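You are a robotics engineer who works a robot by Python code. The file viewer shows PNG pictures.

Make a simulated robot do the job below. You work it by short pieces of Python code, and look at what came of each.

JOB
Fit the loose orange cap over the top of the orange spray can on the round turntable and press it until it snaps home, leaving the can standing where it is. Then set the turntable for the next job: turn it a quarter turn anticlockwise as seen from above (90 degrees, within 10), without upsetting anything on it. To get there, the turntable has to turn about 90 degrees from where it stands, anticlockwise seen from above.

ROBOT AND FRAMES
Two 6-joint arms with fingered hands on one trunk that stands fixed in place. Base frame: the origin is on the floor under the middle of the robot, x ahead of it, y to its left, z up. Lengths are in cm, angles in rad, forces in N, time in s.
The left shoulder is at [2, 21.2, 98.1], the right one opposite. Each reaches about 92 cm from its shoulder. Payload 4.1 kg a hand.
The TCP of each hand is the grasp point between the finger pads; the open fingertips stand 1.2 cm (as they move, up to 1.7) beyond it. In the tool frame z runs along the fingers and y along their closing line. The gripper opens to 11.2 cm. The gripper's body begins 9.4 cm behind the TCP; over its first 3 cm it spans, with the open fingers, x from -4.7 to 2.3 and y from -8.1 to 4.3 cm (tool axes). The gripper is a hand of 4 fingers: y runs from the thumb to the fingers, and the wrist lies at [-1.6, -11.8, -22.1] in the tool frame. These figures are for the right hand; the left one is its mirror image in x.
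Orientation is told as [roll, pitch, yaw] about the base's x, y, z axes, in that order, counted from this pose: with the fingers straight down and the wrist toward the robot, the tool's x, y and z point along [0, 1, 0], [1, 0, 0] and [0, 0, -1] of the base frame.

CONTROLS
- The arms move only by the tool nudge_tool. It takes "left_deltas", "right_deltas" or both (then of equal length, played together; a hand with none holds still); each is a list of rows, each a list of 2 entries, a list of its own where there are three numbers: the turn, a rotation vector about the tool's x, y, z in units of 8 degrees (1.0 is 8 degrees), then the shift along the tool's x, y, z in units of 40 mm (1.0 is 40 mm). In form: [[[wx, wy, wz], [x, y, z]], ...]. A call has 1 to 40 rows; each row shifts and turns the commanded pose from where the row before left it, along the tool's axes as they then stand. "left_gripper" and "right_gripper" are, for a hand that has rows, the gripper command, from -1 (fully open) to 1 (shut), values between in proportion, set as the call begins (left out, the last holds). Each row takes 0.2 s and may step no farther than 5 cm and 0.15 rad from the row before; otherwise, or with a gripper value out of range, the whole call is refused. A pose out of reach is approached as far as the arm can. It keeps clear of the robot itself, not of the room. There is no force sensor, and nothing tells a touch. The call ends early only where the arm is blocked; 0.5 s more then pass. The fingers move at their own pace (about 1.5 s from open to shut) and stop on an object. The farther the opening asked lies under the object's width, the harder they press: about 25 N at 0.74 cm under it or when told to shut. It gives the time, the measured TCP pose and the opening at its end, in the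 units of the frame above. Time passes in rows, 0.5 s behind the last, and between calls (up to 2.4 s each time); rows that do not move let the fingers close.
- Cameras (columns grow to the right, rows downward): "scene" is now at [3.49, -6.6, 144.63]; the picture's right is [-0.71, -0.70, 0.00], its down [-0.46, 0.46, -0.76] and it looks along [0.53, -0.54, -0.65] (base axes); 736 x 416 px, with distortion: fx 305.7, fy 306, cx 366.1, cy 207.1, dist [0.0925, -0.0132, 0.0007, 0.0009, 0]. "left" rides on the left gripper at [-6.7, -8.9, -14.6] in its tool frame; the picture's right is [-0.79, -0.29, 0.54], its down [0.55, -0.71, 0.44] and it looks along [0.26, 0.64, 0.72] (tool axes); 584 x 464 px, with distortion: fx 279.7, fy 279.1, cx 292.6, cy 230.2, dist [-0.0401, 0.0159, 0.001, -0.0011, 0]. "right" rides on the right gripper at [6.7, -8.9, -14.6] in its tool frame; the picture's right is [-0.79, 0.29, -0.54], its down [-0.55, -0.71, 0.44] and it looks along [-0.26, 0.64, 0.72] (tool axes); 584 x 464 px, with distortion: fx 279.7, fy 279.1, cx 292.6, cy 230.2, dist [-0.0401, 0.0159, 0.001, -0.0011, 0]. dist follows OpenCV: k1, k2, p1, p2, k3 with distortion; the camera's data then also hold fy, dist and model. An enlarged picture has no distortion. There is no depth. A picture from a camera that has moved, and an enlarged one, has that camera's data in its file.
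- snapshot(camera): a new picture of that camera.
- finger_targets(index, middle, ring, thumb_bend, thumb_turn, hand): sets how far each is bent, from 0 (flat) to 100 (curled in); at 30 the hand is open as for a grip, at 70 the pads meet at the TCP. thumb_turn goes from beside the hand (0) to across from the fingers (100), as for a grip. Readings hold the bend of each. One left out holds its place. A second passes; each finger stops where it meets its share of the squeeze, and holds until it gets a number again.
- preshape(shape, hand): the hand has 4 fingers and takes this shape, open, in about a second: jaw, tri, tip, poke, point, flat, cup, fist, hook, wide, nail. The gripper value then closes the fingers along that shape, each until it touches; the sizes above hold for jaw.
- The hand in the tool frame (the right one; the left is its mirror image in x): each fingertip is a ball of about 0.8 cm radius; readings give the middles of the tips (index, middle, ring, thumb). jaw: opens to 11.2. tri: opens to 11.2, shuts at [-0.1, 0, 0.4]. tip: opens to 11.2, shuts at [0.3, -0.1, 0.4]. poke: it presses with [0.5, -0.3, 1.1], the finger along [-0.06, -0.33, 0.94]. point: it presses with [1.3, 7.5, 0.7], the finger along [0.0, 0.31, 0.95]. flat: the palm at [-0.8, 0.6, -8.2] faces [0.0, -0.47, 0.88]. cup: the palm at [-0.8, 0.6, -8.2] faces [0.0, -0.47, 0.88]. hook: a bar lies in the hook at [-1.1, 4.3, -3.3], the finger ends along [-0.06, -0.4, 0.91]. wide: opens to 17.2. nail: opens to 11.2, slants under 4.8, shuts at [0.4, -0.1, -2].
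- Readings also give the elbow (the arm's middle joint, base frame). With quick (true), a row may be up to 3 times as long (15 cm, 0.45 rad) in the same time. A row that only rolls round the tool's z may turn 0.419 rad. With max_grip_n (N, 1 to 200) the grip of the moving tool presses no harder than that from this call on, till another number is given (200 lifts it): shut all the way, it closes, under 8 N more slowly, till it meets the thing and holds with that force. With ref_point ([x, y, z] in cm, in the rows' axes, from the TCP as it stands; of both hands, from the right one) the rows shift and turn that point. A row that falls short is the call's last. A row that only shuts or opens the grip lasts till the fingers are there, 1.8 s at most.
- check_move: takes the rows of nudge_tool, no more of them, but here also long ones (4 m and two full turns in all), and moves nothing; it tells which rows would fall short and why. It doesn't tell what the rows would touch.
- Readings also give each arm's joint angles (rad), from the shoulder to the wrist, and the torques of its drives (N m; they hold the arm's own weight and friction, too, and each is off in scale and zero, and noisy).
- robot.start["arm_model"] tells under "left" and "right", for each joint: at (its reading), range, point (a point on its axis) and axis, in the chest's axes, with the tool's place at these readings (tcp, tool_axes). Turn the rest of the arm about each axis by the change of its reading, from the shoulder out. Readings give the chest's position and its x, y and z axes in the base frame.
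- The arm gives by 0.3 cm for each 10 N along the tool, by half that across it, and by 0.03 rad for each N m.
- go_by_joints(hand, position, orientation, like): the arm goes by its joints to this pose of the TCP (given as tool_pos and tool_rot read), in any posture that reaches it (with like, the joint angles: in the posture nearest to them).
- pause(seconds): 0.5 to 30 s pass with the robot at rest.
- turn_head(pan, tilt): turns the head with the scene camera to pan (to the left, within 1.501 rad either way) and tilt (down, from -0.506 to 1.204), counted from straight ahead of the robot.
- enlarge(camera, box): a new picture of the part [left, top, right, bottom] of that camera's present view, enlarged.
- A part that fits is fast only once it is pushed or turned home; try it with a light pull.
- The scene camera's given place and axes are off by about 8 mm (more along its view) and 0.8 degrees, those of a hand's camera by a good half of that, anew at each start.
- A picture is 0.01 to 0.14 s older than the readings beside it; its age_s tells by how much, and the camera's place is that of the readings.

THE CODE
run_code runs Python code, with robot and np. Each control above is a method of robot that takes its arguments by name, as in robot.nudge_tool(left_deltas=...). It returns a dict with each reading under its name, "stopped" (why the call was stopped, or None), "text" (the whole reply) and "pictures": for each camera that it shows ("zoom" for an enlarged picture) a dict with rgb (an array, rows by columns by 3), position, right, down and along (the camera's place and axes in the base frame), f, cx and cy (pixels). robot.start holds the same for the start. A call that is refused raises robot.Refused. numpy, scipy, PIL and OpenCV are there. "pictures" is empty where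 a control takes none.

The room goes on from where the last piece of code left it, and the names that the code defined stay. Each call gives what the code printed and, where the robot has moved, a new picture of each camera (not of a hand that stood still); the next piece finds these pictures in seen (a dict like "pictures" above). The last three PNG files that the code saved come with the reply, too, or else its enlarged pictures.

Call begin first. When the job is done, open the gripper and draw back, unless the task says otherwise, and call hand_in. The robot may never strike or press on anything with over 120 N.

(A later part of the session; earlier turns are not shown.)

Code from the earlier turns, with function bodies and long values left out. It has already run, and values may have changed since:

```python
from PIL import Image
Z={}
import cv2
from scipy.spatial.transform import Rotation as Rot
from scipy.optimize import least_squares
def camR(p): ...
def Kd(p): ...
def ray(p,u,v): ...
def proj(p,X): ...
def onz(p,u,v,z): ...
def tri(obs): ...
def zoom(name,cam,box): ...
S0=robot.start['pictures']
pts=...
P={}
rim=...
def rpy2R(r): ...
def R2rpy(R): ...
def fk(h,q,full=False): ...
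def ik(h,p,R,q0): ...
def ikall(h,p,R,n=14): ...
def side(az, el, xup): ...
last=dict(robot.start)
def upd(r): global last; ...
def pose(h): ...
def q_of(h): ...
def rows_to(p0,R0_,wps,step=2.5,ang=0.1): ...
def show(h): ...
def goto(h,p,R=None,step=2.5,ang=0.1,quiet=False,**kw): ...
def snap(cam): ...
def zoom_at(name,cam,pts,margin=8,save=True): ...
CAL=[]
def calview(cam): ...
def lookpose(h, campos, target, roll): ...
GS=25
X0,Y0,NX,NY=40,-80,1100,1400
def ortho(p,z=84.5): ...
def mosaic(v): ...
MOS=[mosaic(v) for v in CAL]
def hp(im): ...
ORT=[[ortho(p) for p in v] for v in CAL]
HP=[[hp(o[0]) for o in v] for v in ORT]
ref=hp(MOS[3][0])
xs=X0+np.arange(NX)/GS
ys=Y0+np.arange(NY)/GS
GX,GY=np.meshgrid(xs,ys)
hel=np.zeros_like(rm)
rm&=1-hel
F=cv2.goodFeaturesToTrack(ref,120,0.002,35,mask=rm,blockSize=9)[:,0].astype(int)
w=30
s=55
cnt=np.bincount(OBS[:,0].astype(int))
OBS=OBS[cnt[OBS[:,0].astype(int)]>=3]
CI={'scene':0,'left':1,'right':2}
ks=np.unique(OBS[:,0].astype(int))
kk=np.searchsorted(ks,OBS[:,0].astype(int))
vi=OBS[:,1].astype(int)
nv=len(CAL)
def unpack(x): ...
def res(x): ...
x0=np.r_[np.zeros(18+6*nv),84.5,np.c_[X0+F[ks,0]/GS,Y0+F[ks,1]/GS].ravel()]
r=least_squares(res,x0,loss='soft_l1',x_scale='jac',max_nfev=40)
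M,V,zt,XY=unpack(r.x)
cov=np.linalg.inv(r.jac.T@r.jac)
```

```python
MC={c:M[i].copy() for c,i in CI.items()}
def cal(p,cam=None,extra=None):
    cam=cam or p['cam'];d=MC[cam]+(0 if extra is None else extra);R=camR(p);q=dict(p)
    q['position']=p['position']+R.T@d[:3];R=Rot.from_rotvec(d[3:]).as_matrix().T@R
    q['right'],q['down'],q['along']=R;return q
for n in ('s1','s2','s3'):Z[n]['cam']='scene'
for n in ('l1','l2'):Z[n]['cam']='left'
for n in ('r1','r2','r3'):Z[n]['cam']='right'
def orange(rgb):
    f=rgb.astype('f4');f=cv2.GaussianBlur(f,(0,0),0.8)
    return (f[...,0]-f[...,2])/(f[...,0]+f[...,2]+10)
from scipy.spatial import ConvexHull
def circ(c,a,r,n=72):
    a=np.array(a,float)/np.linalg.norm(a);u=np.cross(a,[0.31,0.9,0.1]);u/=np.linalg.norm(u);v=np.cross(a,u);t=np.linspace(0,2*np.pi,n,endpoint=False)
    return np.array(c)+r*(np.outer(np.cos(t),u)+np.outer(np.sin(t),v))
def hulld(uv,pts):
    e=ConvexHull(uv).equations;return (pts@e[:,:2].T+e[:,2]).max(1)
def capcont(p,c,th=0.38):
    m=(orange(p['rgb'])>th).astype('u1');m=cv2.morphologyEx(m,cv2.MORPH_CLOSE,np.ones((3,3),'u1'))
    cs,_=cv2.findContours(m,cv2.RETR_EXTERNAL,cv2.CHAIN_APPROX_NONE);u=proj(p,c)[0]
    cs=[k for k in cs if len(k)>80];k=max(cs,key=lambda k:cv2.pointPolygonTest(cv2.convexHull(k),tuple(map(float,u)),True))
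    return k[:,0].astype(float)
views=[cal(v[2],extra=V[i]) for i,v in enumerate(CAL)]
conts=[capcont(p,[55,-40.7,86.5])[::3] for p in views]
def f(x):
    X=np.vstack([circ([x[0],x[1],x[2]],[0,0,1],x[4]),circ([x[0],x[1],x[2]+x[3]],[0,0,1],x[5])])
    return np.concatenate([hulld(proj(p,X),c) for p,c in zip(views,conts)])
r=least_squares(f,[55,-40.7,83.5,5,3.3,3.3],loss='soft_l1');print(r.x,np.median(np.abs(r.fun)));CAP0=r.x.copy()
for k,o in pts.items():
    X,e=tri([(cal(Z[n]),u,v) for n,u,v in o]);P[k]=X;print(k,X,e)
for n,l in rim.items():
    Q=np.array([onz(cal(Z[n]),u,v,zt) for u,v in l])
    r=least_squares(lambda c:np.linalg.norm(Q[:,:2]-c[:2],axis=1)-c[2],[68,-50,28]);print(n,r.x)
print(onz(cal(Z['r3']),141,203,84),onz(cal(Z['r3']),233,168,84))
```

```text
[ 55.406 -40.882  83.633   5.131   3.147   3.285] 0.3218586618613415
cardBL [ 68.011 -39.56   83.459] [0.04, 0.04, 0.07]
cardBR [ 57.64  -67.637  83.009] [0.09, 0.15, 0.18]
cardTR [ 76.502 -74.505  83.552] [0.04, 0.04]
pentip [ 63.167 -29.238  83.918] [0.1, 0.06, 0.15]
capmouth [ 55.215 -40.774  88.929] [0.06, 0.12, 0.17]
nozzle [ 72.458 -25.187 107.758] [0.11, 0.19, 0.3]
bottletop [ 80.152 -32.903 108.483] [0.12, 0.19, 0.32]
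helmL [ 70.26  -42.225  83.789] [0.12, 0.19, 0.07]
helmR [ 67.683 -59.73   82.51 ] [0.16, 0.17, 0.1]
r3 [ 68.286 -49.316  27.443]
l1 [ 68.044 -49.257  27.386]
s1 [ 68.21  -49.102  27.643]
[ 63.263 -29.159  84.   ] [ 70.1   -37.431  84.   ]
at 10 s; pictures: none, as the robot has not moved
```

```python
def lookpose(h,campos,target,roll,px=None):
    p=S0[h];tp,tR=np.array(robot.start[h+'_tool_pos']),rpy2R(robot.start[h+'_tool_rot'])
    Rc=tR.T@camR(p).T; tc=tR.T@(p['position']-tp)
    px=px or (p['cx'],p['cy'])
    dt=Rc@np.array([(px[0]-p['cx'])/p['f'],(px[1]-p['cy'])/p['f'],1]);dt/=np.linalg.norm(dt)
    def fr(a,d):
        r=np.cross(d,a);r/=np.linalg.norm(r);return np.array([r,np.cross(a,r),a]).T
    a=np.array(target,float)-campos;a/=np.linalg.norm(a)
    R=fr(a,np.array([0,0,-1.]))@Rot.from_euler('z',roll,degrees=True).as_matrix()@fr(dt,Rc[:,1]).T
    return np.array(campos)-R@tc,R
for cp in ([60,12,108],[66,12,108]):
  for roll in (-90,-45,0,45,90):
    p,R=lookpose('left',np.array(cp,float),[72.4,-25,104],roll,(420,200))
    for q in ikall('left',p,R,5): print(cp,roll,np.round(p),np.round(q,2),np.round(fk('left',q,True)[2][[3,5]]).tolist())
Rpick=side(-60,-20,False);Rplace=side(-5,20,True)
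qpick,e=ik('right',np.array([55,-40.3,86.4]),Rpick,[0.07,0.53,0,2.19,0.46,-0.91,-1.77]);print(qpick,e,fk('right',qpick,True)[2][3:])
qpre,e=ik('right',np.array([49,-36,106]),Rpick,qpick);print(qpre,e,fk('right',qpre,True)[2][3:])
qpl,e=ik('right',np.array([71.7,-25,106]),Rplace,[-0.22,1.03,0,1.44,0.61,-1.67,1.13]);print(qpl,e,fk('right',qpl,True)[2][3:])
```

```text
[60, 12, 108] -90 [60. -4. 99.] [-0.08  0.86  0.    1.32  1.23  0.91  0.1 ] [[33.0, 26.0, 119.0], [54.0, 20.0, 102.0]]
[60, 12, 108] -90 [60. -4. 99.] [-0.04  0.82  0.    1.79 -1.59 -0.87  2.68] [[32.0, 28.0, 120.0], [54.0, 20.0, 102.0]]
[60, 12, 108] -45 [66. -2. 97.] [-0.05  0.98  0.    1.01  1.19  0.91 -0.53] [[35.0, 26.0, 115.0], [60.0, 22.0, 102.0]]
[60, 12, 108] 0 [ 72.  -0. 101.] [-0.06  1.05  0.    0.69  1.17  0.96 -1.11] [[36.0, 25.0, 113.0], [63.0, 23.0, 106.0]]
[60, 12, 108] 45 [ 74.  -0. 108.] [-0.09  1.02  0.    0.58  1.23  1.02 -1.79] [[35.0, 24.0, 115.0], [64.0, 22.0, 112.0]]
[60, 12, 108] 45 [ 74.  -0. 108.] [-0.05  0.95  0.    1.15 -1.6  -0.96  0.77] [[34.0, 26.0, 116.0], [64.0, 22.0, 112.0]]
[60, 12, 108] 90 [ 70.  -2. 114.] [-0.14  0.85  0.    0.82  1.32  1.07 -2.66] [[32.0, 25.0, 120.0], [60.0, 21.0, 116.0]]
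[60, 12, 108] 90 [ 70.  -2. 114.] [-0.11  0.8   0.    1.35 -1.55 -1.04 -0.06] [[31.0, 26.0, 121.0], [60.0, 21.0, 116.0]]
[66, 12, 108] -90 [63. -4. 99.] [-0.08  1.05  0.    0.89  1.04  1.16  0.35] [[36.0, 24.0, 114.0], [62.0, 21.0, 102.0]]
[66, 12, 108] -45 [70. -2. 97.] [-0.06  1.33  0.    0.22  0.96  1.26 -0.11] [[39.0, 21.0, 104.0], [67.0, 22.0, 102.0]]
[ 0.064  0.657  0.     2.259  0.396 -1.224 -1.771] 6.548260571362453e-14 [[ 27.567 -32.114 123.114]
 [ 33.109 -29.72  115.533]
 [ 34.65  -28.684  95.521]
 [ 40.925 -31.126  93.606]]
[-0.236  0.078  0.     2.213  0.989 -0.835 -2.371] 1.1491519844964212e-11 [[  8.352 -32.419 133.185]
 [ 17.247 -29.309 130.921]
 [ 28.649 -24.385 115.12 ]
 [ 34.925 -26.826 113.206]]
[-0.26   0.996  0.     1.43   0.764 -1.585  0.954] 9.83506022769534e-11 [[ 34.117 -19.107 117.146]
 [ 42.462 -15.512 113.778]
 [ 52.569 -11.467  96.884]
 [ 57.437 -16.121  98.794]]
at 10 s; pictures: none, as the robot has not moved
```

```python
r=upd(robot.turn_head(pan=0.2,tilt=0.6));Image.fromarray(r['pictures']['scene']['rgb']).save('leftspace.png')
r=upd(robot.turn_head(pan=-0.5,tilt=0.65))
```

```text
Traceback (most recent call last):
  File "code12", line 2, in <module>
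    r=upd(robot.turn_head(pan=0.2,tilt=0.6));Image.fromarray(r['pictures']['scene']['rgb']).save('leftspace.png')
                                                             ~~~~~~~~~~~~~^^^^^^^^^
KeyError: 'scene'
at 12 s; pictures: scene
```

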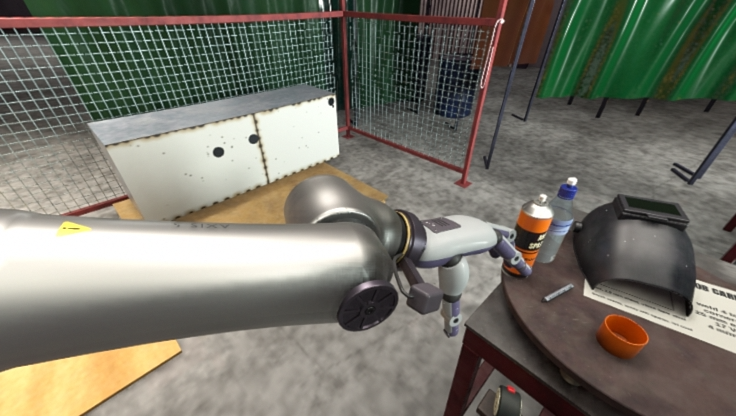

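```python
upd(robot.turn_head(pan=-0.6,tilt=0.7))
p,R=lookpose('left',np.array([58,24,107.]),[64,-32,97],-75,(420,190))
ql,e=ik('left',p,R,[0.1,0.86,0,1.32,1.23,0.91,0.1]);print(p,ql,e)
def gbj(h,p,R,like):
    r=upd(robot.go_by_joints(hand=h,position=[float(a) for a in p],orientation=[float(a) for a in R2rpy(R)],like=[float(a) for a in like]));show(h);return r
goto('left',[38,10,115],rpy2R([-0.25,-0.35,-0.75]))
gbj('left',p,R,ql)
pp=np.array([44,-38,108.]);q,e=ik('right',pp,Rpick,qpre);print(q,e)
for s in np.linspace(0,1,9):
    T,A,J=fk('right',q_of('right')*(1-s)+q*s,True);print(np.round(T),np.round(A[:,2],1),np.round(J[5]))
```

```text
[55.73   9.784 95.662] [ 0.133  0.868  0.     1.156  0.924  1.291 -0.099] 2.5784356597948144e-14
left pos [38.12, 9.94, 115.07] rot [-0.25, -0.353, -0.751] w 11.17 q [-0.393, -0.108, 0.0, 1.874, 0.431, 0.714, -0.649] t 15.3
  err [ 0.12 -0.06  0.07] [-0.117 -0.126 -0.057]
left pos [55.73, 9.71, 95.66] rot [-1.457, 0.445, -0.459] w 11.17 q [0.133, 0.867, 0.0, 1.159, 0.927, 1.286, -0.103] t 17.7
[-0.219 -0.107  0.     2.295  1.058 -0.77  -2.484] 1.2151685097548858e-13
[ 44. -45. 108.] [ 0.   0.3 -0.9] [ 33. -48. 130.]
[ 47. -40. 108.] [ 0.1  0.3 -1. ] [ 33. -45. 128.]
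[ 50. -37. 109.] [ 0.3  0.2 -1. ] [ 33. -42. 126.]
[ 51. -34. 110.] [ 0.4  0.1 -0.9] [ 32. -40. 125.]
[ 52. -33. 110.] [ 0.6 -0.1 -0.8] [ 31. -37. 123.]
[ 52. -33. 110.] [ 0.6 -0.3 -0.7] [ 30. -34. 121.]
[ 51. -34. 110.] [ 0.6 -0.5 -0.6] [ 28. -31. 120.]
[ 48. -36. 109.] [ 0.6 -0.7 -0.5] [ 26. -29. 118.]
[ 44. -38. 108.] [ 0.5 -0.8 -0.3] [ 24. -26. 117.]
at 18 s; pictures: scene, left
```

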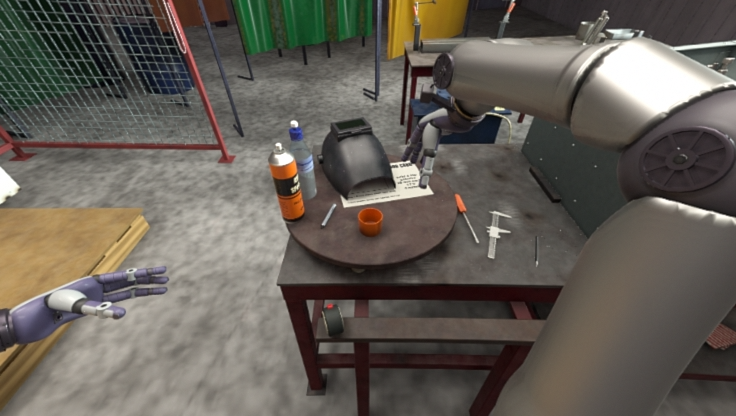

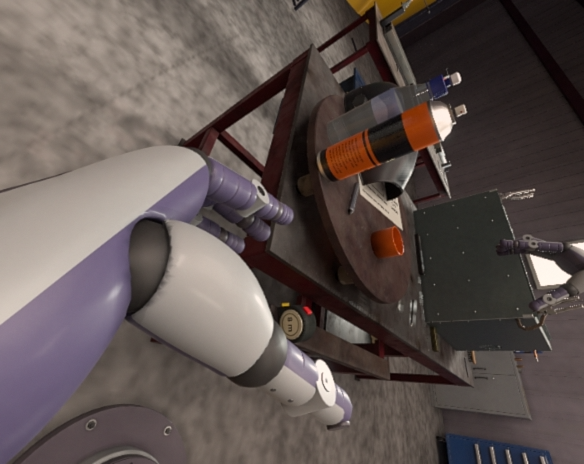

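```python
def upright(p,name=None,size=None):
    # re-render a picture with world-up at the top, centred on its middle
    H,W=p['rgb'].shape[:2];o,a=ray(p,W/2,H/2);r=np.cross(a,[0,0,1.]);r/=np.linalg.norm(r);d=np.cross(a,r)
    c=a@np.array(p['along']);f=p['f']/c**1.5;n=size or max(H,W)
    q=dict(position=p['position'],right=r,down=d,along=a,f=f,cx=n/2,cy=n/2)
    Hm=Kd(p)[0]@camR(p)@camR(q).T@np.linalg.inv(Kd(q)[0])
    q['rgb']=cv2.warpPerspective(p['rgb'],Hm,(n,n),flags=cv2.INTER_CUBIC|cv2.WARP_INVERSE_MAP)
    if name: Image.fromarray(q['rgb']).save(name+'.png')
    return q
def box3(c,r): return np.array(c)+r*np.array([[1,0,0],[-1,0,0],[0,1,0],[0,-1,0],[0,0,1],[0,0,-1.]])
CT={}
for c in ('scene','right','left'):
    CT[c]=upright(cal(zoom_at('ct_'+c,c,box3([72.4,-25.2,104.5],5),margin=3,save=False)))
Image.fromarray(np.hstack([cv2.resize(CT[c]['rgb'],(584,584)) for c in CT])).save('cantop.png')
U=upright(cal(zoom_at('under','left',np.array([[42,-45,78],[90,-35,78],[68,-22,76],[68,-22,88]]),save=False)),'under')
```

```text
at 18 s; pictures: cantop.png, under.png
```

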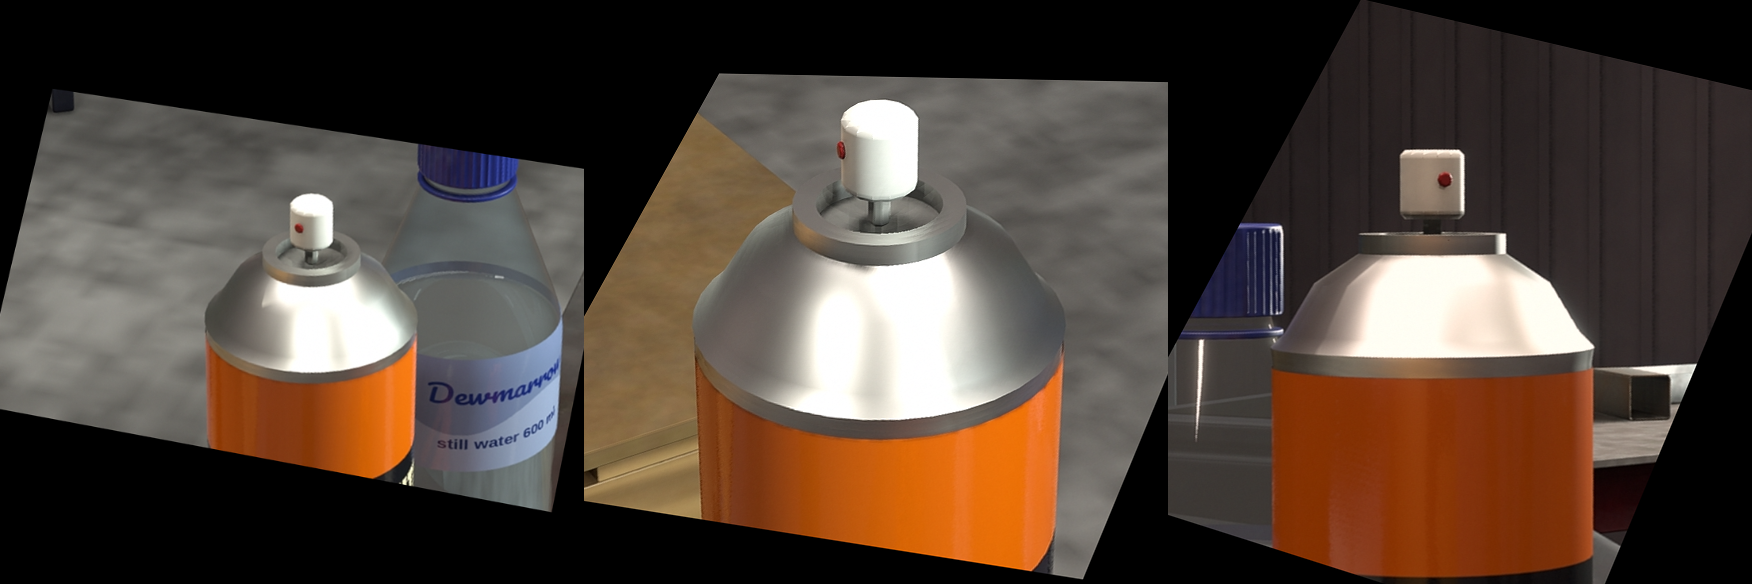

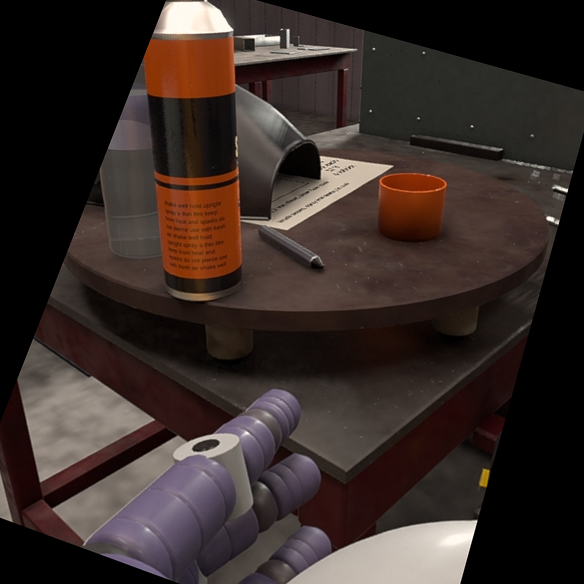

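```python
k=736/584
print('dot',tri([(CT['scene'],299*k,228.5*k),(CT['right'],841-584,150),(CT['left'],1445-1168,179.5)]))
Xn,e=tri([(CT['scene'],311.5*k,203*k),(CT['right'],880-584,117),(CT['left'],1432.5-1168,150.5)]);print('top',Xn,e)
p=CT['left'];d=np.linalg.norm(Xn[:2]-p['position'][:2]);print(d,p['f'])
for nm,u1,u2,v in [('nozzle',1400,1465,150),('nozbot',1400,1465,217),('cup',1358,1507,234),('cupbot',1358,1507,252),('mid',1310,1555,288),('rimtop',1271,1594,348),('rimbot',1271,1594,368)]:
    a=[ray(p,u-1168,v) for u in (u1,u2)];X=[o+w*d/np.linalg.norm(w[:2]) for o,w in a];print(nm,np.linalg.norm(X[0]-X[1]),(X[0]+X[1])/2)
print([onz(U,u,v,76) for u,v in[(230,352),(455,331),(344,470)]], onz(U,203,291,83.5))
print(tri([(U,344,470),(cal(S0['scene'],'scene'),229,301),(cal(S0['left'],'left'),346,263),(cal(S0['right'],'right'),19,224)]))
```

```text
dot (array([ 72.533, -24.727, 106.836]), [0.04, 0.04, 0.08])
top [ 72.952 -25.253 107.406] [0.05, 0.01, 0.06]
50.89957911136702 2499.1662488270476
nozzle 1.3215565602746047 [ 72.916 -25.259 107.366]
nozbot 1.323071515709908 [ 72.916 -25.259 106.004]
cup 3.0326795048275685 [ 72.911 -25.242 105.658]
cupbot 3.033613436983196 [ 72.911 -25.242 105.292]
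mid 4.987455358089729 [ 72.899 -25.205 104.56 ]
rimtop 6.576216016404094 [ 72.886 -25.162 103.339]
rimbot 6.578463580546082 [ 72.886 -25.162 102.931]
[array([ 71.154, -26.197,  76.   ]), array([ 50.534, -33.207,  76.   ]), array([ 59.683, -11.906,  76.   ])] [ 72.411 -23.222  83.5  ]
(array([ 59.618, -13.286,  74.863]), [0.13, 0.07, 0.28, 0.27])
at 18 s; pictures: none, as the robot has not moved
```

```python
CAN=np.array([72.93,-25.25,103.34])
goto('right',[40,-45,112])
pp=np.array([45,-38,104.]);q,e=ik('right',pp,Rpick,qpre);print(q,e)
gbj('right',pp,Rpick,q)
r=upd(robot.preshape(shape='tri',hand='right'));print(r['right_bend'],r['right_fingertips'],r['right_width'])
```

```text
right pos [39.86, -45.02, 112.03] rot [0.299, 0.153, -0.503] w 11.14 q [0.241, -0.077, 0.0, 1.618, -0.218, 0.963, 0.347] t 18.7
  err [-0.14 -0.02  0.03] [ 0.028  0.05  -0.057]
[-0.192  0.008  0.     2.381  0.874 -0.868 -2.242] 1.772131024170145e-13
right pos [44.93, -38.0, 104.07] rot [-1.222, -0.002, 0.523] w 11.14 q [-0.192, 0.009, 0.0, 2.381, 0.871, -0.867, -2.239] t 22.1
[30.0, 30.0, 90.0, 30.0, 97.0] [[1.22, 6.29, 0.35], [-1.02, 6.43, 0.45], [-2.83, -1.93, -3.86], [0.0, -6.39, 0.17]] 11.15
at 23 s; pictures: scene, right
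```

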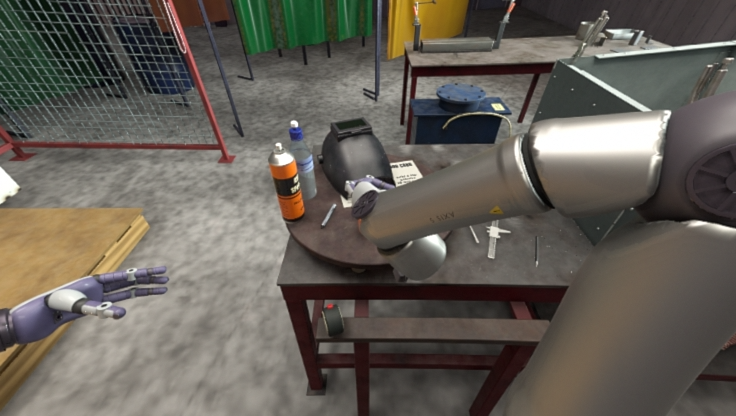

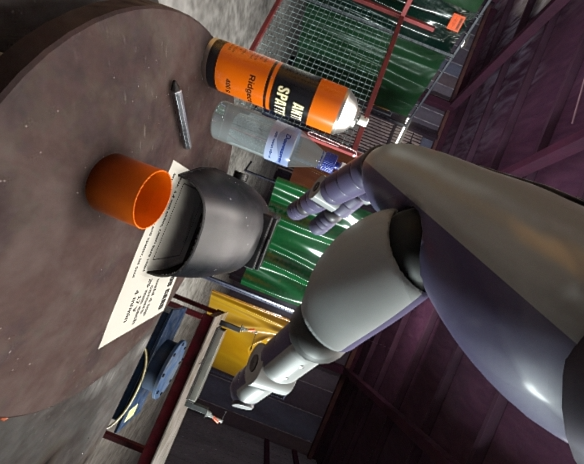

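```python
r=upd(robot.preshape(shape='jaw',hand='right'))
def ft(**k):
    r=upd(robot.finger_targets(hand='right',**k));print(r['right_bend'],r['right_fingertips'],r['right_width'],r['clock']);return r
for b in (40,46,52):
    ft(index=b,middle=b,ring=22,thumb_bend=b)
ft(index=46,middle=46,thumb_bend=46)
p,R=pose('right')
HV=upright(cal(zoom_at('hv','left',np.vstack([box3(p,9),box3(p+R@[6.7,-8.9,-14.6],5),box3(p+R@[-1.6,-11.8,-22.1],6)]),save=False)),'hv')
```

```text
[28.0, 40.0, 22.0, 47.0, 97.0] [[1.25, 6.61, 0.16], [-1.14, 5.09, 0.36], [-3.51, 7.7, -0.43], [0.33, -5.09, 0.27]] 10.3 24.9
[38.0, 46.0, 22.0, 46.0, 97.0] [[1.12, 5.17, 0.58], [-1.1, 4.18, 0.42], [-3.51, 7.7, -0.43], [0.41, -4.28, 0.35]] 7.95 26.2
[52.0, 52.0, 22.0, 49.0, 98.0] [[0.9, 3.34, 0.43], [-1.11, 3.35, 0.38], [-3.51, 7.7, -0.43], [0.46, -3.49, 0.28]] 5.23 27.1
[46.0, 46.0, 22.0, 45.0, 98.0] [[1.03, 4.13, 0.5], [-1.15, 4.08, 0.53], [-3.51, 7.7, -0.43], [0.46, -4.29, 0.31]] 6.9 28.0
at 28 s; pictures: scene, right, hv.png
```

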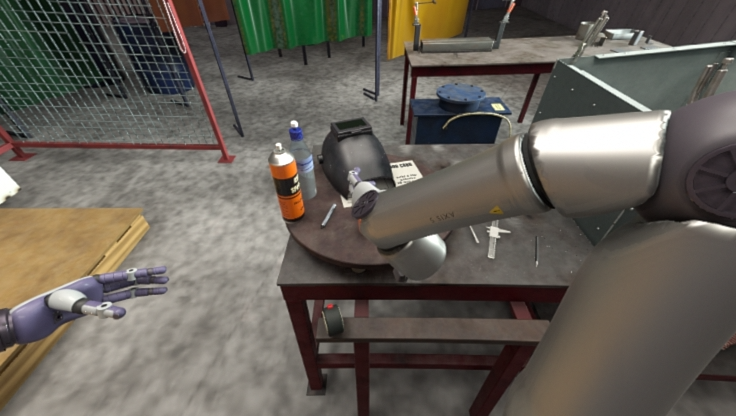

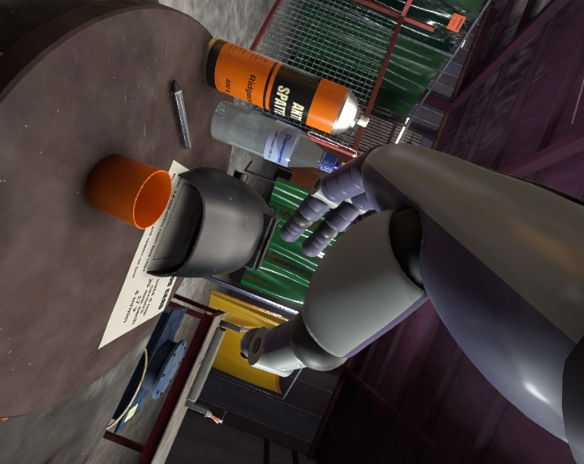

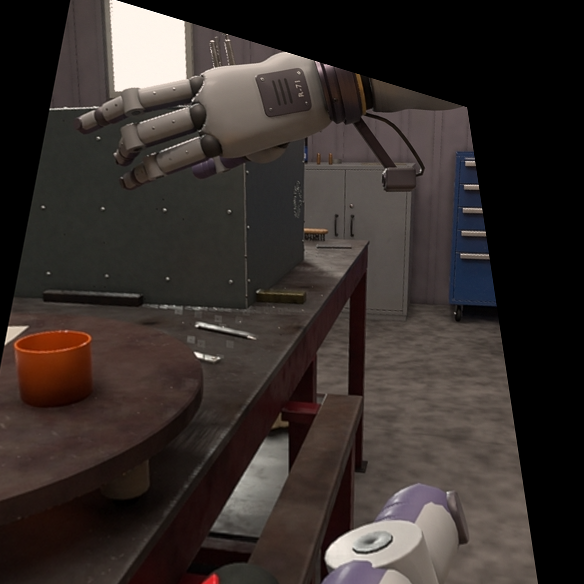

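```python
ft(index=30,middle=30,ring=22,thumb_bend=30)
fw=np.array([np.cos(np.radians(-60)),np.sin(np.radians(-60)),0])
CAPC=np.array([55.38,-40.87,83.5])
PG=CAPC-0.25*fw+[0,0,2.85]+0.1*Rpick[:,1]
cp=PG+Rpick@[6.7,-8.9,-14.6];print(PG,cp,np.hypot(cp[0]-68.2,cp[1]+49.25))
goto('right',PG+[0,0,14]-2*fw,Rpick)
goto('right',PG+[0,0,7.5],Rpick,step=1.5)
def fitcap(views,x0,th=0.38,masks=None):
    conts=[capcont(p,np.array(x0[:3])+[0,0,2.5],th)[::3] for p in views]
    def f(x):
        X=np.vstack([circ(x[:3],[0,0,1],CAP0[4]),circ([x[0],x[1],x[2]+CAP0[3]],[0,0,1],CAP0[5])])
        return np.concatenate([hulld(proj(p,X),c) for p,c in zip(views,conts)])
    r=least_squares(f,x0,loss='cauchy',f_scale=2);return r.x,np.median(np.abs(r.fun))
a=cal(zoom_at('a','right',box3(CAPC+[0,0,2.6],5),save=False));b=cal(zoom_at('b','left',box3(CAPC+[0,0,2.6],5),save=False))
print(fitcap([a],CAPC),fitcap([a,b],CAPC))
p,R=pose('right')
HV=upright(cal(zoom_at('hv','left',np.vstack([box3(CAPC+[0,0,5],10),box3(p+R@[6.7,-8.9,-14.6],5)]),save=False)),'hv')
```

```text
[37.0, 30.0, 22.0, 33.0, 97.0] [[1.1, 5.17, 0.61], [-1.07, 6.43, 0.51], [-3.51, 7.7, -0.43], [0.1, -6.42, 0.2]] 10.22 29.3
[ 55.342 -40.603  86.35 ] [ 39.628 -31.188  85.048] 33.802166953109236
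right pos [54.48, -38.91, 100.29] rot [-1.221, 0.0, 0.523] w 11.27 q [-0.093, 0.293, 0.0, 2.154, 0.726, -0.86, -2.124] t 30.8
  err [ 0.138 -0.039 -0.06 ] [ 0.036  0.021 -0.034]
right pos [55.42, -40.54, 93.82] rot [-1.221, -0.002, 0.523] w 11.27 q [0.005, 0.452, 0.0, 2.208, 0.517, -1.004, -1.915] t 32.2
  err [ 0.078  0.063 -0.03 ] [ 0.094 -0.078 -0.034]
(array([ 55.487, -40.765,  83.312]), np.float64(0.8366811948739041)) (array([ 55.679, -40.887,  83.196]), np.float64(1.9507184229556884))
at 32 s; pictures: scene, right, hv.png
```

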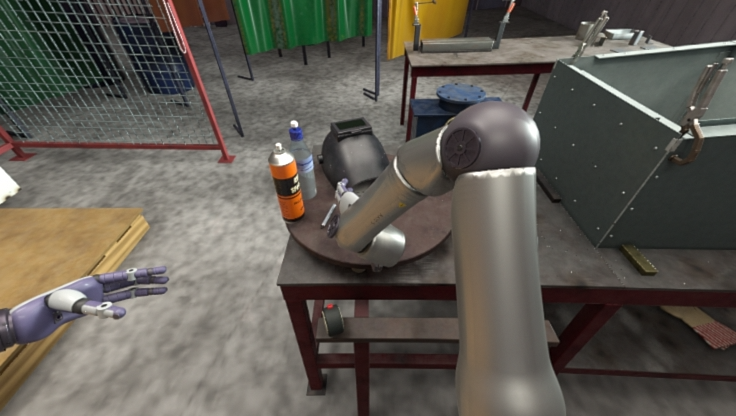

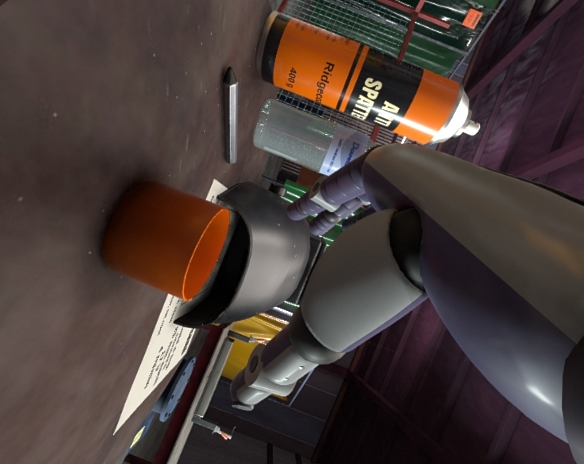

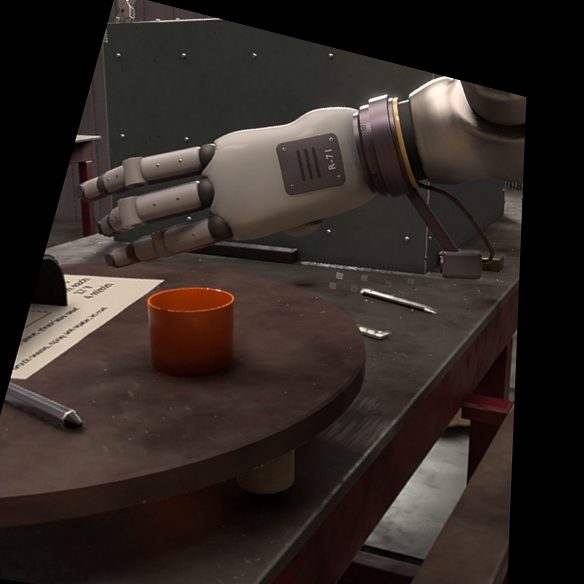

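```python
CAPC=np.array([55.48,-40.8,83.4])
PG=CAPC-0.25*fw+[0,0,2.9]+0.1*Rpick[:,1]
goto('right',PG+[0,0,2],Rpick,step=1.0)
goto('right',PG,Rpick,step=0.5)
p,R=pose('right')
HV=upright(cal(zoom_at('hv','left',np.vstack([box3(CAPC+[0,0,3],9),box3(p+R@[6.7,-8.9,-14.6],4)]),save=False)),'hv')
print(last['right_fingertips'],last['right_joint torques'])
```

```text
right pos [55.27, -40.63, 88.29] rot [-1.219, -0.003, 0.523] w 11.27 q [0.056, 0.6, 0.0, 2.244, 0.415, -1.162, -1.799] t 33.9
  err [-0.172 -0.097 -0.01 ] [ 0.221 -0.071 -0.034]
right pos [55.6, -40.43, 86.42] rot [-1.225, 0.004, 0.523] w 11.27 q [0.07, 0.66, 0.0, 2.238, 0.396, -1.208, -1.784] t 35.0
  err [0.158 0.103 0.12 ] [-0.277  0.105 -0.034]
[[1.19, 6.23, 0.34], [-1.07, 6.43, 0.51], [-3.51, 7.7, -0.43], [0.1, -6.42, 0.2]] [-4.72, -15.53, 0.18, -3.16, -0.83, -1.3, 0.11]
at 35 s; pictures: scene, right, hv.png
```

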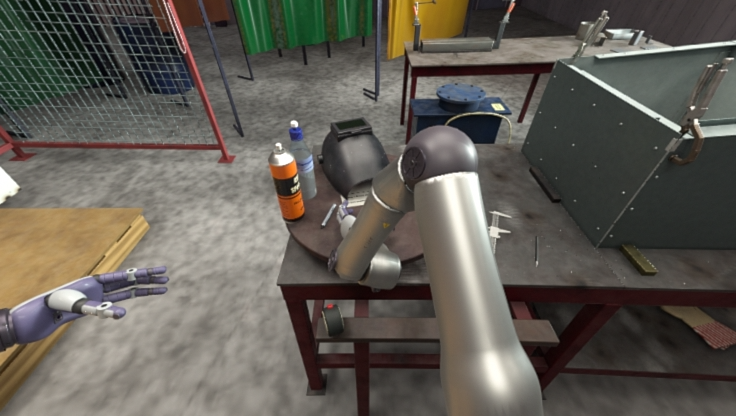

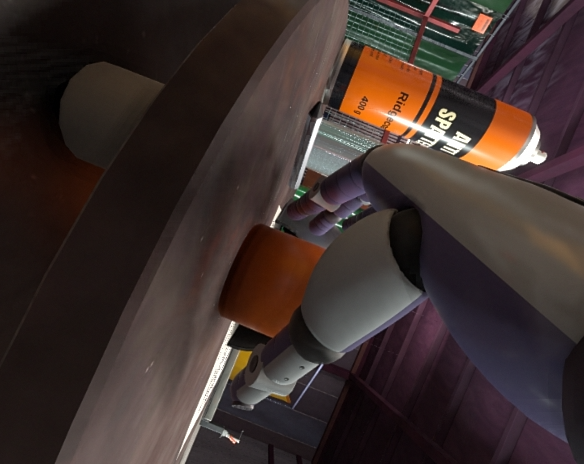

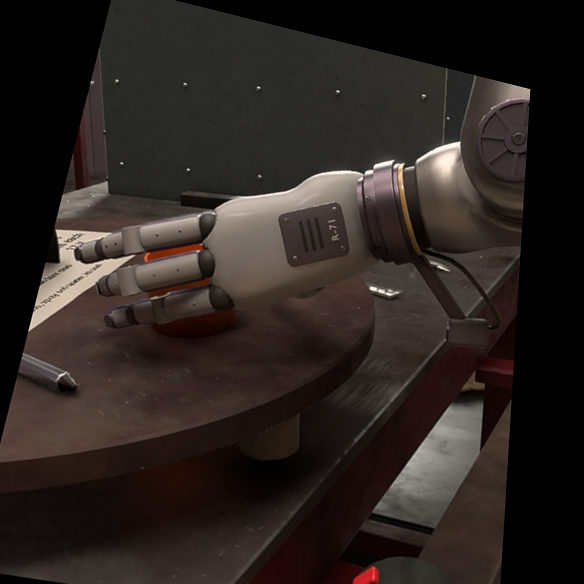

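```python
def shift(h,d,rv=(0,0,0),n=1,ref=None,quiet=False,**kw):
    # shift d (cm) and turn rv (deg), both in base axes, relative to the commanded pose
    p,R=pose(h);Rw=Rot.from_rotvec(np.radians(rv)).as_matrix();d=np.array(d,float)
    if ref is not None: d=d+(Rw-np.eye(3))@(p-np.array(ref))
    rvt=R.T@np.radians(rv);dR=Rot.from_rotvec(rvt/n).as_matrix();rows=[]
    for i in range(n):
        rows.append([list(map(float,rvt/n/np.radians(8))),list(map(float,R.T@d/n/4))]);R=R@dR
    r=upd(getattr(robot,'nudge_tool')(**{h+'_deltas':rows},**kw))
    if not quiet: show(h)
    return r
shift('right',-0.12*Rpick[:,1]+[0,0,-0.08],max_grip_n=12)
ft(index=42,middle=42,thumb_bend=42)
upd(robot.pause(seconds=0.8));print(last['right_fingertips'])
a=snap('right');Image.fromarray(a['rgb']).save('a.png')
ft(index=56,middle=56,thumb_bend=56)
upd(robot.pause(seconds=1));print(last['right_bend'],last['right_fingertips'],last['right_width'])
```

```text
right pos [55.26, -40.65, 86.24] rot [-1.223, 0.005, 0.525] w 11.27 q [0.073, 0.663, 0.0, 2.239, 0.393, -1.211, -1.78] t 35.6
[27.0, 42.0, 22.0, 38.0, 97.0] [[1.26, 6.89, 0.2], [-1.12, 4.77, 0.38], [-3.51, 7.7, -0.43], [0.29, -5.07, 0.33]] 10.41 36.9
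[[1.26, 6.89, 0.2], [-1.12, 4.77, 0.38], [-3.51, 7.7, -0.43], [0.26, -4.8, 0.34]]
[40.0, 43.0, 22.0, 40.0, 98.0] [[0.98, 4.66, 0.73], [-1.09, 4.47, 0.45], [-3.51, 7.7, -0.43], [0.38, -3.62, 0.53]] 6.85 39.0
[42.0, 43.0, 22.0, 40.0, 98.0] [[1.02, 4.49, 0.59], [-1.09, 4.47, 0.45], [-3.51, 7.7, -0.43], [0.46, -3.7, 0.49]] 6.76
at 40 s; pictures: scene, right, a.png
```

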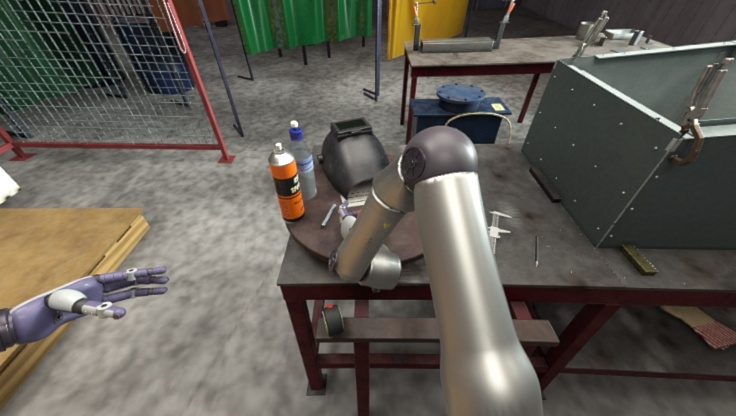

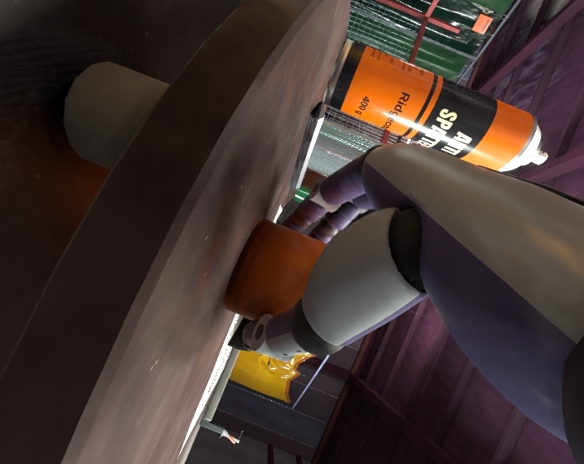

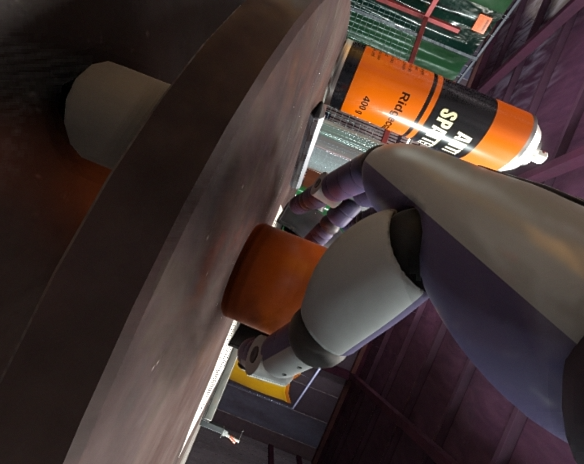

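```python
upd(robot.pause(seconds=1));print(last['right_bend'],last['right_fingertips'],last['right_width'])
shift('right',[0,0,2.5],n=5);print(last['right_bend'],last['right_fingertips'],last['right_width'])
p,R=pose('right')
A=upright(cal(zoom_at('a','right',box3(p,6),save=False)),'a')
HV=upright(cal(zoom_at('hv','left',box3(p,8),save=False)),'hv')
```

```text
[42.0, 43.0, 22.0, 40.0, 98.0] [[1.02, 4.49, 0.59], [-1.09, 4.47, 0.45], [-3.51, 7.7, -0.43], [0.46, -3.7, 0.49]] 6.76
right pos [55.41, -40.64, 88.87] rot [-1.225, 0.005, 0.524] w 6.76 q [0.047, 0.59, 0.0, 2.238, 0.431, -1.143, -1.82] t 42.2
[42.0, 44.0, 22.0, 40.0, 97.0] [[1.01, 4.64, 0.62], [-1.09, 4.47, 0.45], [-3.51, 7.7, -0.43], [0.56, -3.71, 0.45]] 6.76
at 42 s; pictures: scene, right, a.png, hv.png
```

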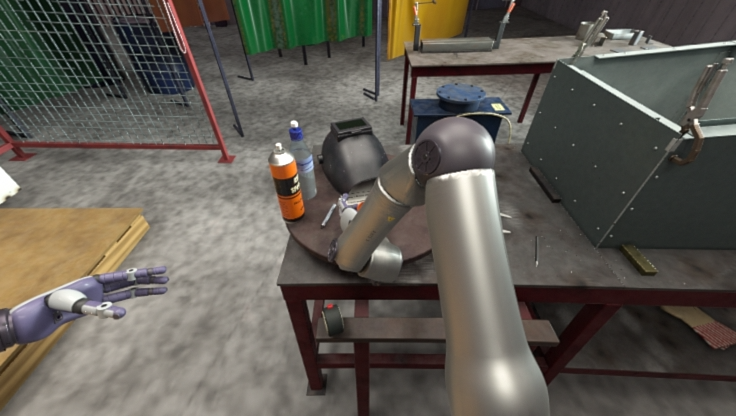

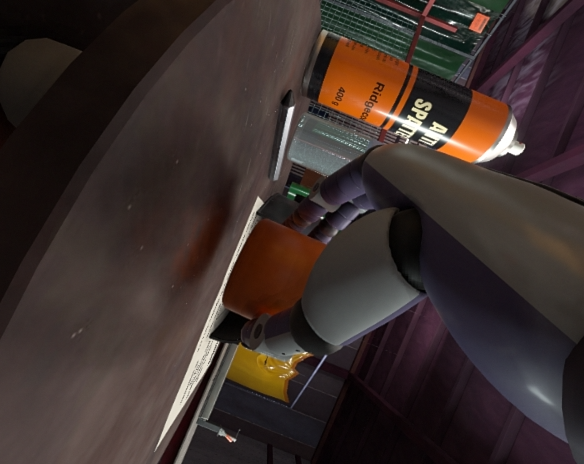

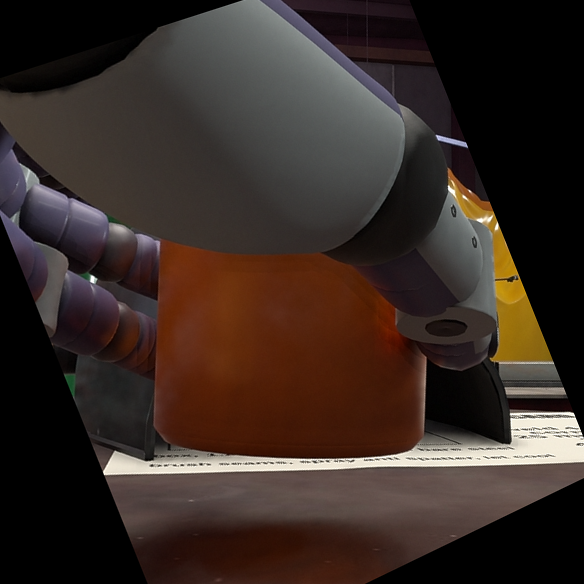

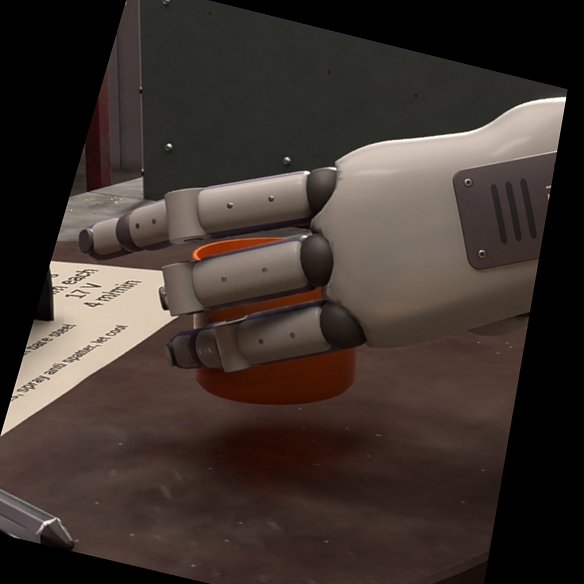

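```python
goto('right',[54,-39,98],Rpick,step=1.5)
goto('right',[50,-37,106],Rpick,step=2)
Rplace=side(-5,20,True)
qa=q_of('right');qb,e=ik('right',np.array([57,-27,112.]),Rplace,qpl);print(qb,e)
WP=[]
for s in np.linspace(0,1,13)[1:]:
    T,A_,J=fk('right',qa*(1-s)+qb*s,True);WP.append((T,A_));print(np.round(T),np.round(A_[:,2],1),np.round(J[5]),np.round(T+A_@[6.7,-8.9,-14.6]))
rows=rows_to(*pose('right'),WP,2.5,0.1);print(len(rows))
print(robot.check_move(right_deltas=rows[:40])['text'][:600]);print(last['right_fingertips'],last['right_width'])
```

```text
right pos [53.84, -38.91, 97.99] rot [-1.222, -0.003, 0.524] w 6.76 q [-0.073, 0.337, 0.0, 2.211, 0.649, -0.934, -2.03] t 44.1
  err [-0.16  0.09 -0.01] [ 0.073 -0.157  0.023]
right pos [50.06, -37.06, 106.02] rot [-1.222, -0.001, 0.524] w 6.76 q [-0.197, 0.096, 0.0, 2.18, 0.958, -0.801, -2.361] t 45.4
  err [ 0.06 -0.06  0.02] [ 0.015 -0.057  0.023]
[-0.355  0.646  0.     2.037  0.862 -1.8    1.105] 1.4276846665513806e-14
[ 51. -36. 105.] [ 0.4 -0.8 -0.5] [ 31. -25. 114.] [ 37. -25. 104.]
[ 52. -36. 104.] [ 0.4 -0.7 -0.6] [ 32. -24. 113.] [ 39. -23. 104.]
[ 53. -35. 104.] [ 0.4 -0.6 -0.6] [ 33. -23. 113.] [ 41. -21. 105.]
[ 54. -34. 104.] [ 0.5 -0.5 -0.7] [ 33. -22. 112.] [ 43. -19. 106.]
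[ 55. -33. 104.] [ 0.6 -0.5 -0.7] [ 34. -21. 111.] [ 45. -18. 107.]
[ 56. -32. 105.] [ 0.7 -0.4 -0.6] [ 35. -20. 110.] [ 46. -17. 109.]
[ 57. -31. 106.] [ 0.8 -0.3 -0.5] [ 36. -19. 109.] [ 47. -17. 110.]
[ 58. -30. 107.] [ 0.9 -0.2 -0.4] [ 36. -18. 108.] [ 47. -16. 112.]
[ 58. -29. 108.] [ 1.  -0.2 -0.3] [ 37. -17. 106.] [ 46. -16. 113.]
[ 58. -29. 110.] [ 1.  -0.1 -0.1] [ 37. -16. 105.] [ 45. -16. 114.]
[ 58. -28. 111.] [ 1.  -0.1  0.1] [ 38. -15. 104.] [ 44. -16. 114.]
[ 57. -27. 112.] [ 0.9 -0.1  0.3] [ 38. -13. 103.] [ 42. -17. 113.]
36
every row is in reach
right fingertips at the last pose, as now bent (base frame): [[56.9, -31.5, 113.0], [57.5, -31.5, 111.0], [57.2, -34.7, 108.4], [57.7, -23.2, 112.4]]
[[1.01, 4.64, 0.62], [-1.09, 4.47, 0.45], [-3.51, 7.7, -0.43], [0.56, -3.71, 0.45]] 6.76
at 45 s; pictures: scene, right
```

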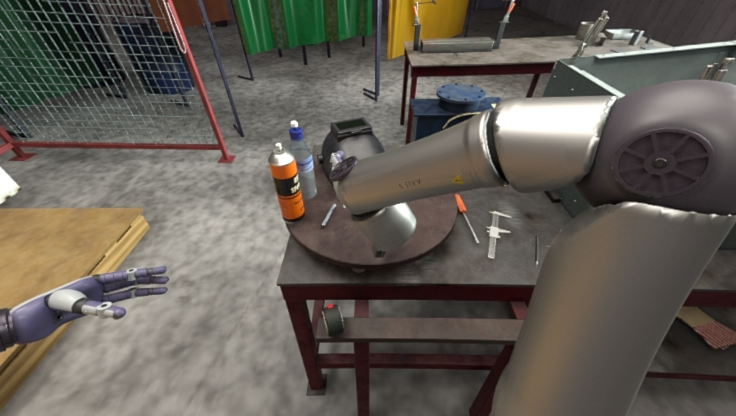

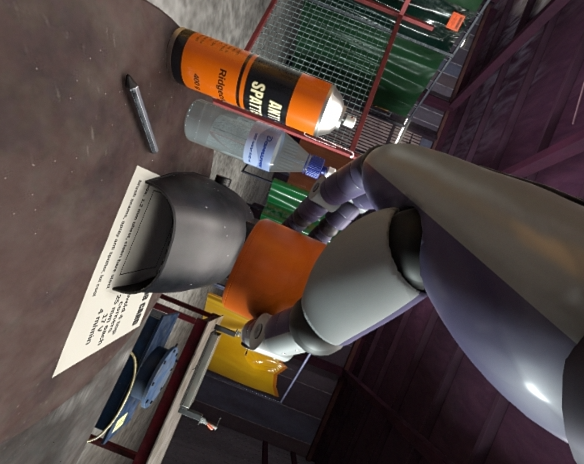

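```python
r=upd(robot.nudge_tool(right_deltas=rows));show('right');print(last['right_fingertips'],last['right_width'])
p,R=pose('right')
A=upright(cal(zoom_at('a','right',box3(p,6),save=False)),'a')
HV=upright(cal(zoom_at('hv','left',box3(p,6),save=False)),'hv')
SV=upright(cal(zoom_at('sv','scene',box3(p,6),save=False)),'sv')
```

```text
right pos [57.05, -26.85, 111.69] rot [1.916, -0.002, -1.659] w 6.76 q [-0.356, 0.654, 0.0, 2.032, 0.866, -1.803, 1.105] t 53.0
[[1.01, 4.64, 0.62], [-1.09, 4.47, 0.45], [-3.51, 7.7, -0.43], [0.56, -3.71, 0.45]] 6.76
at 53 s; pictures: scene, right, a.png, hv.png, sv.png
```

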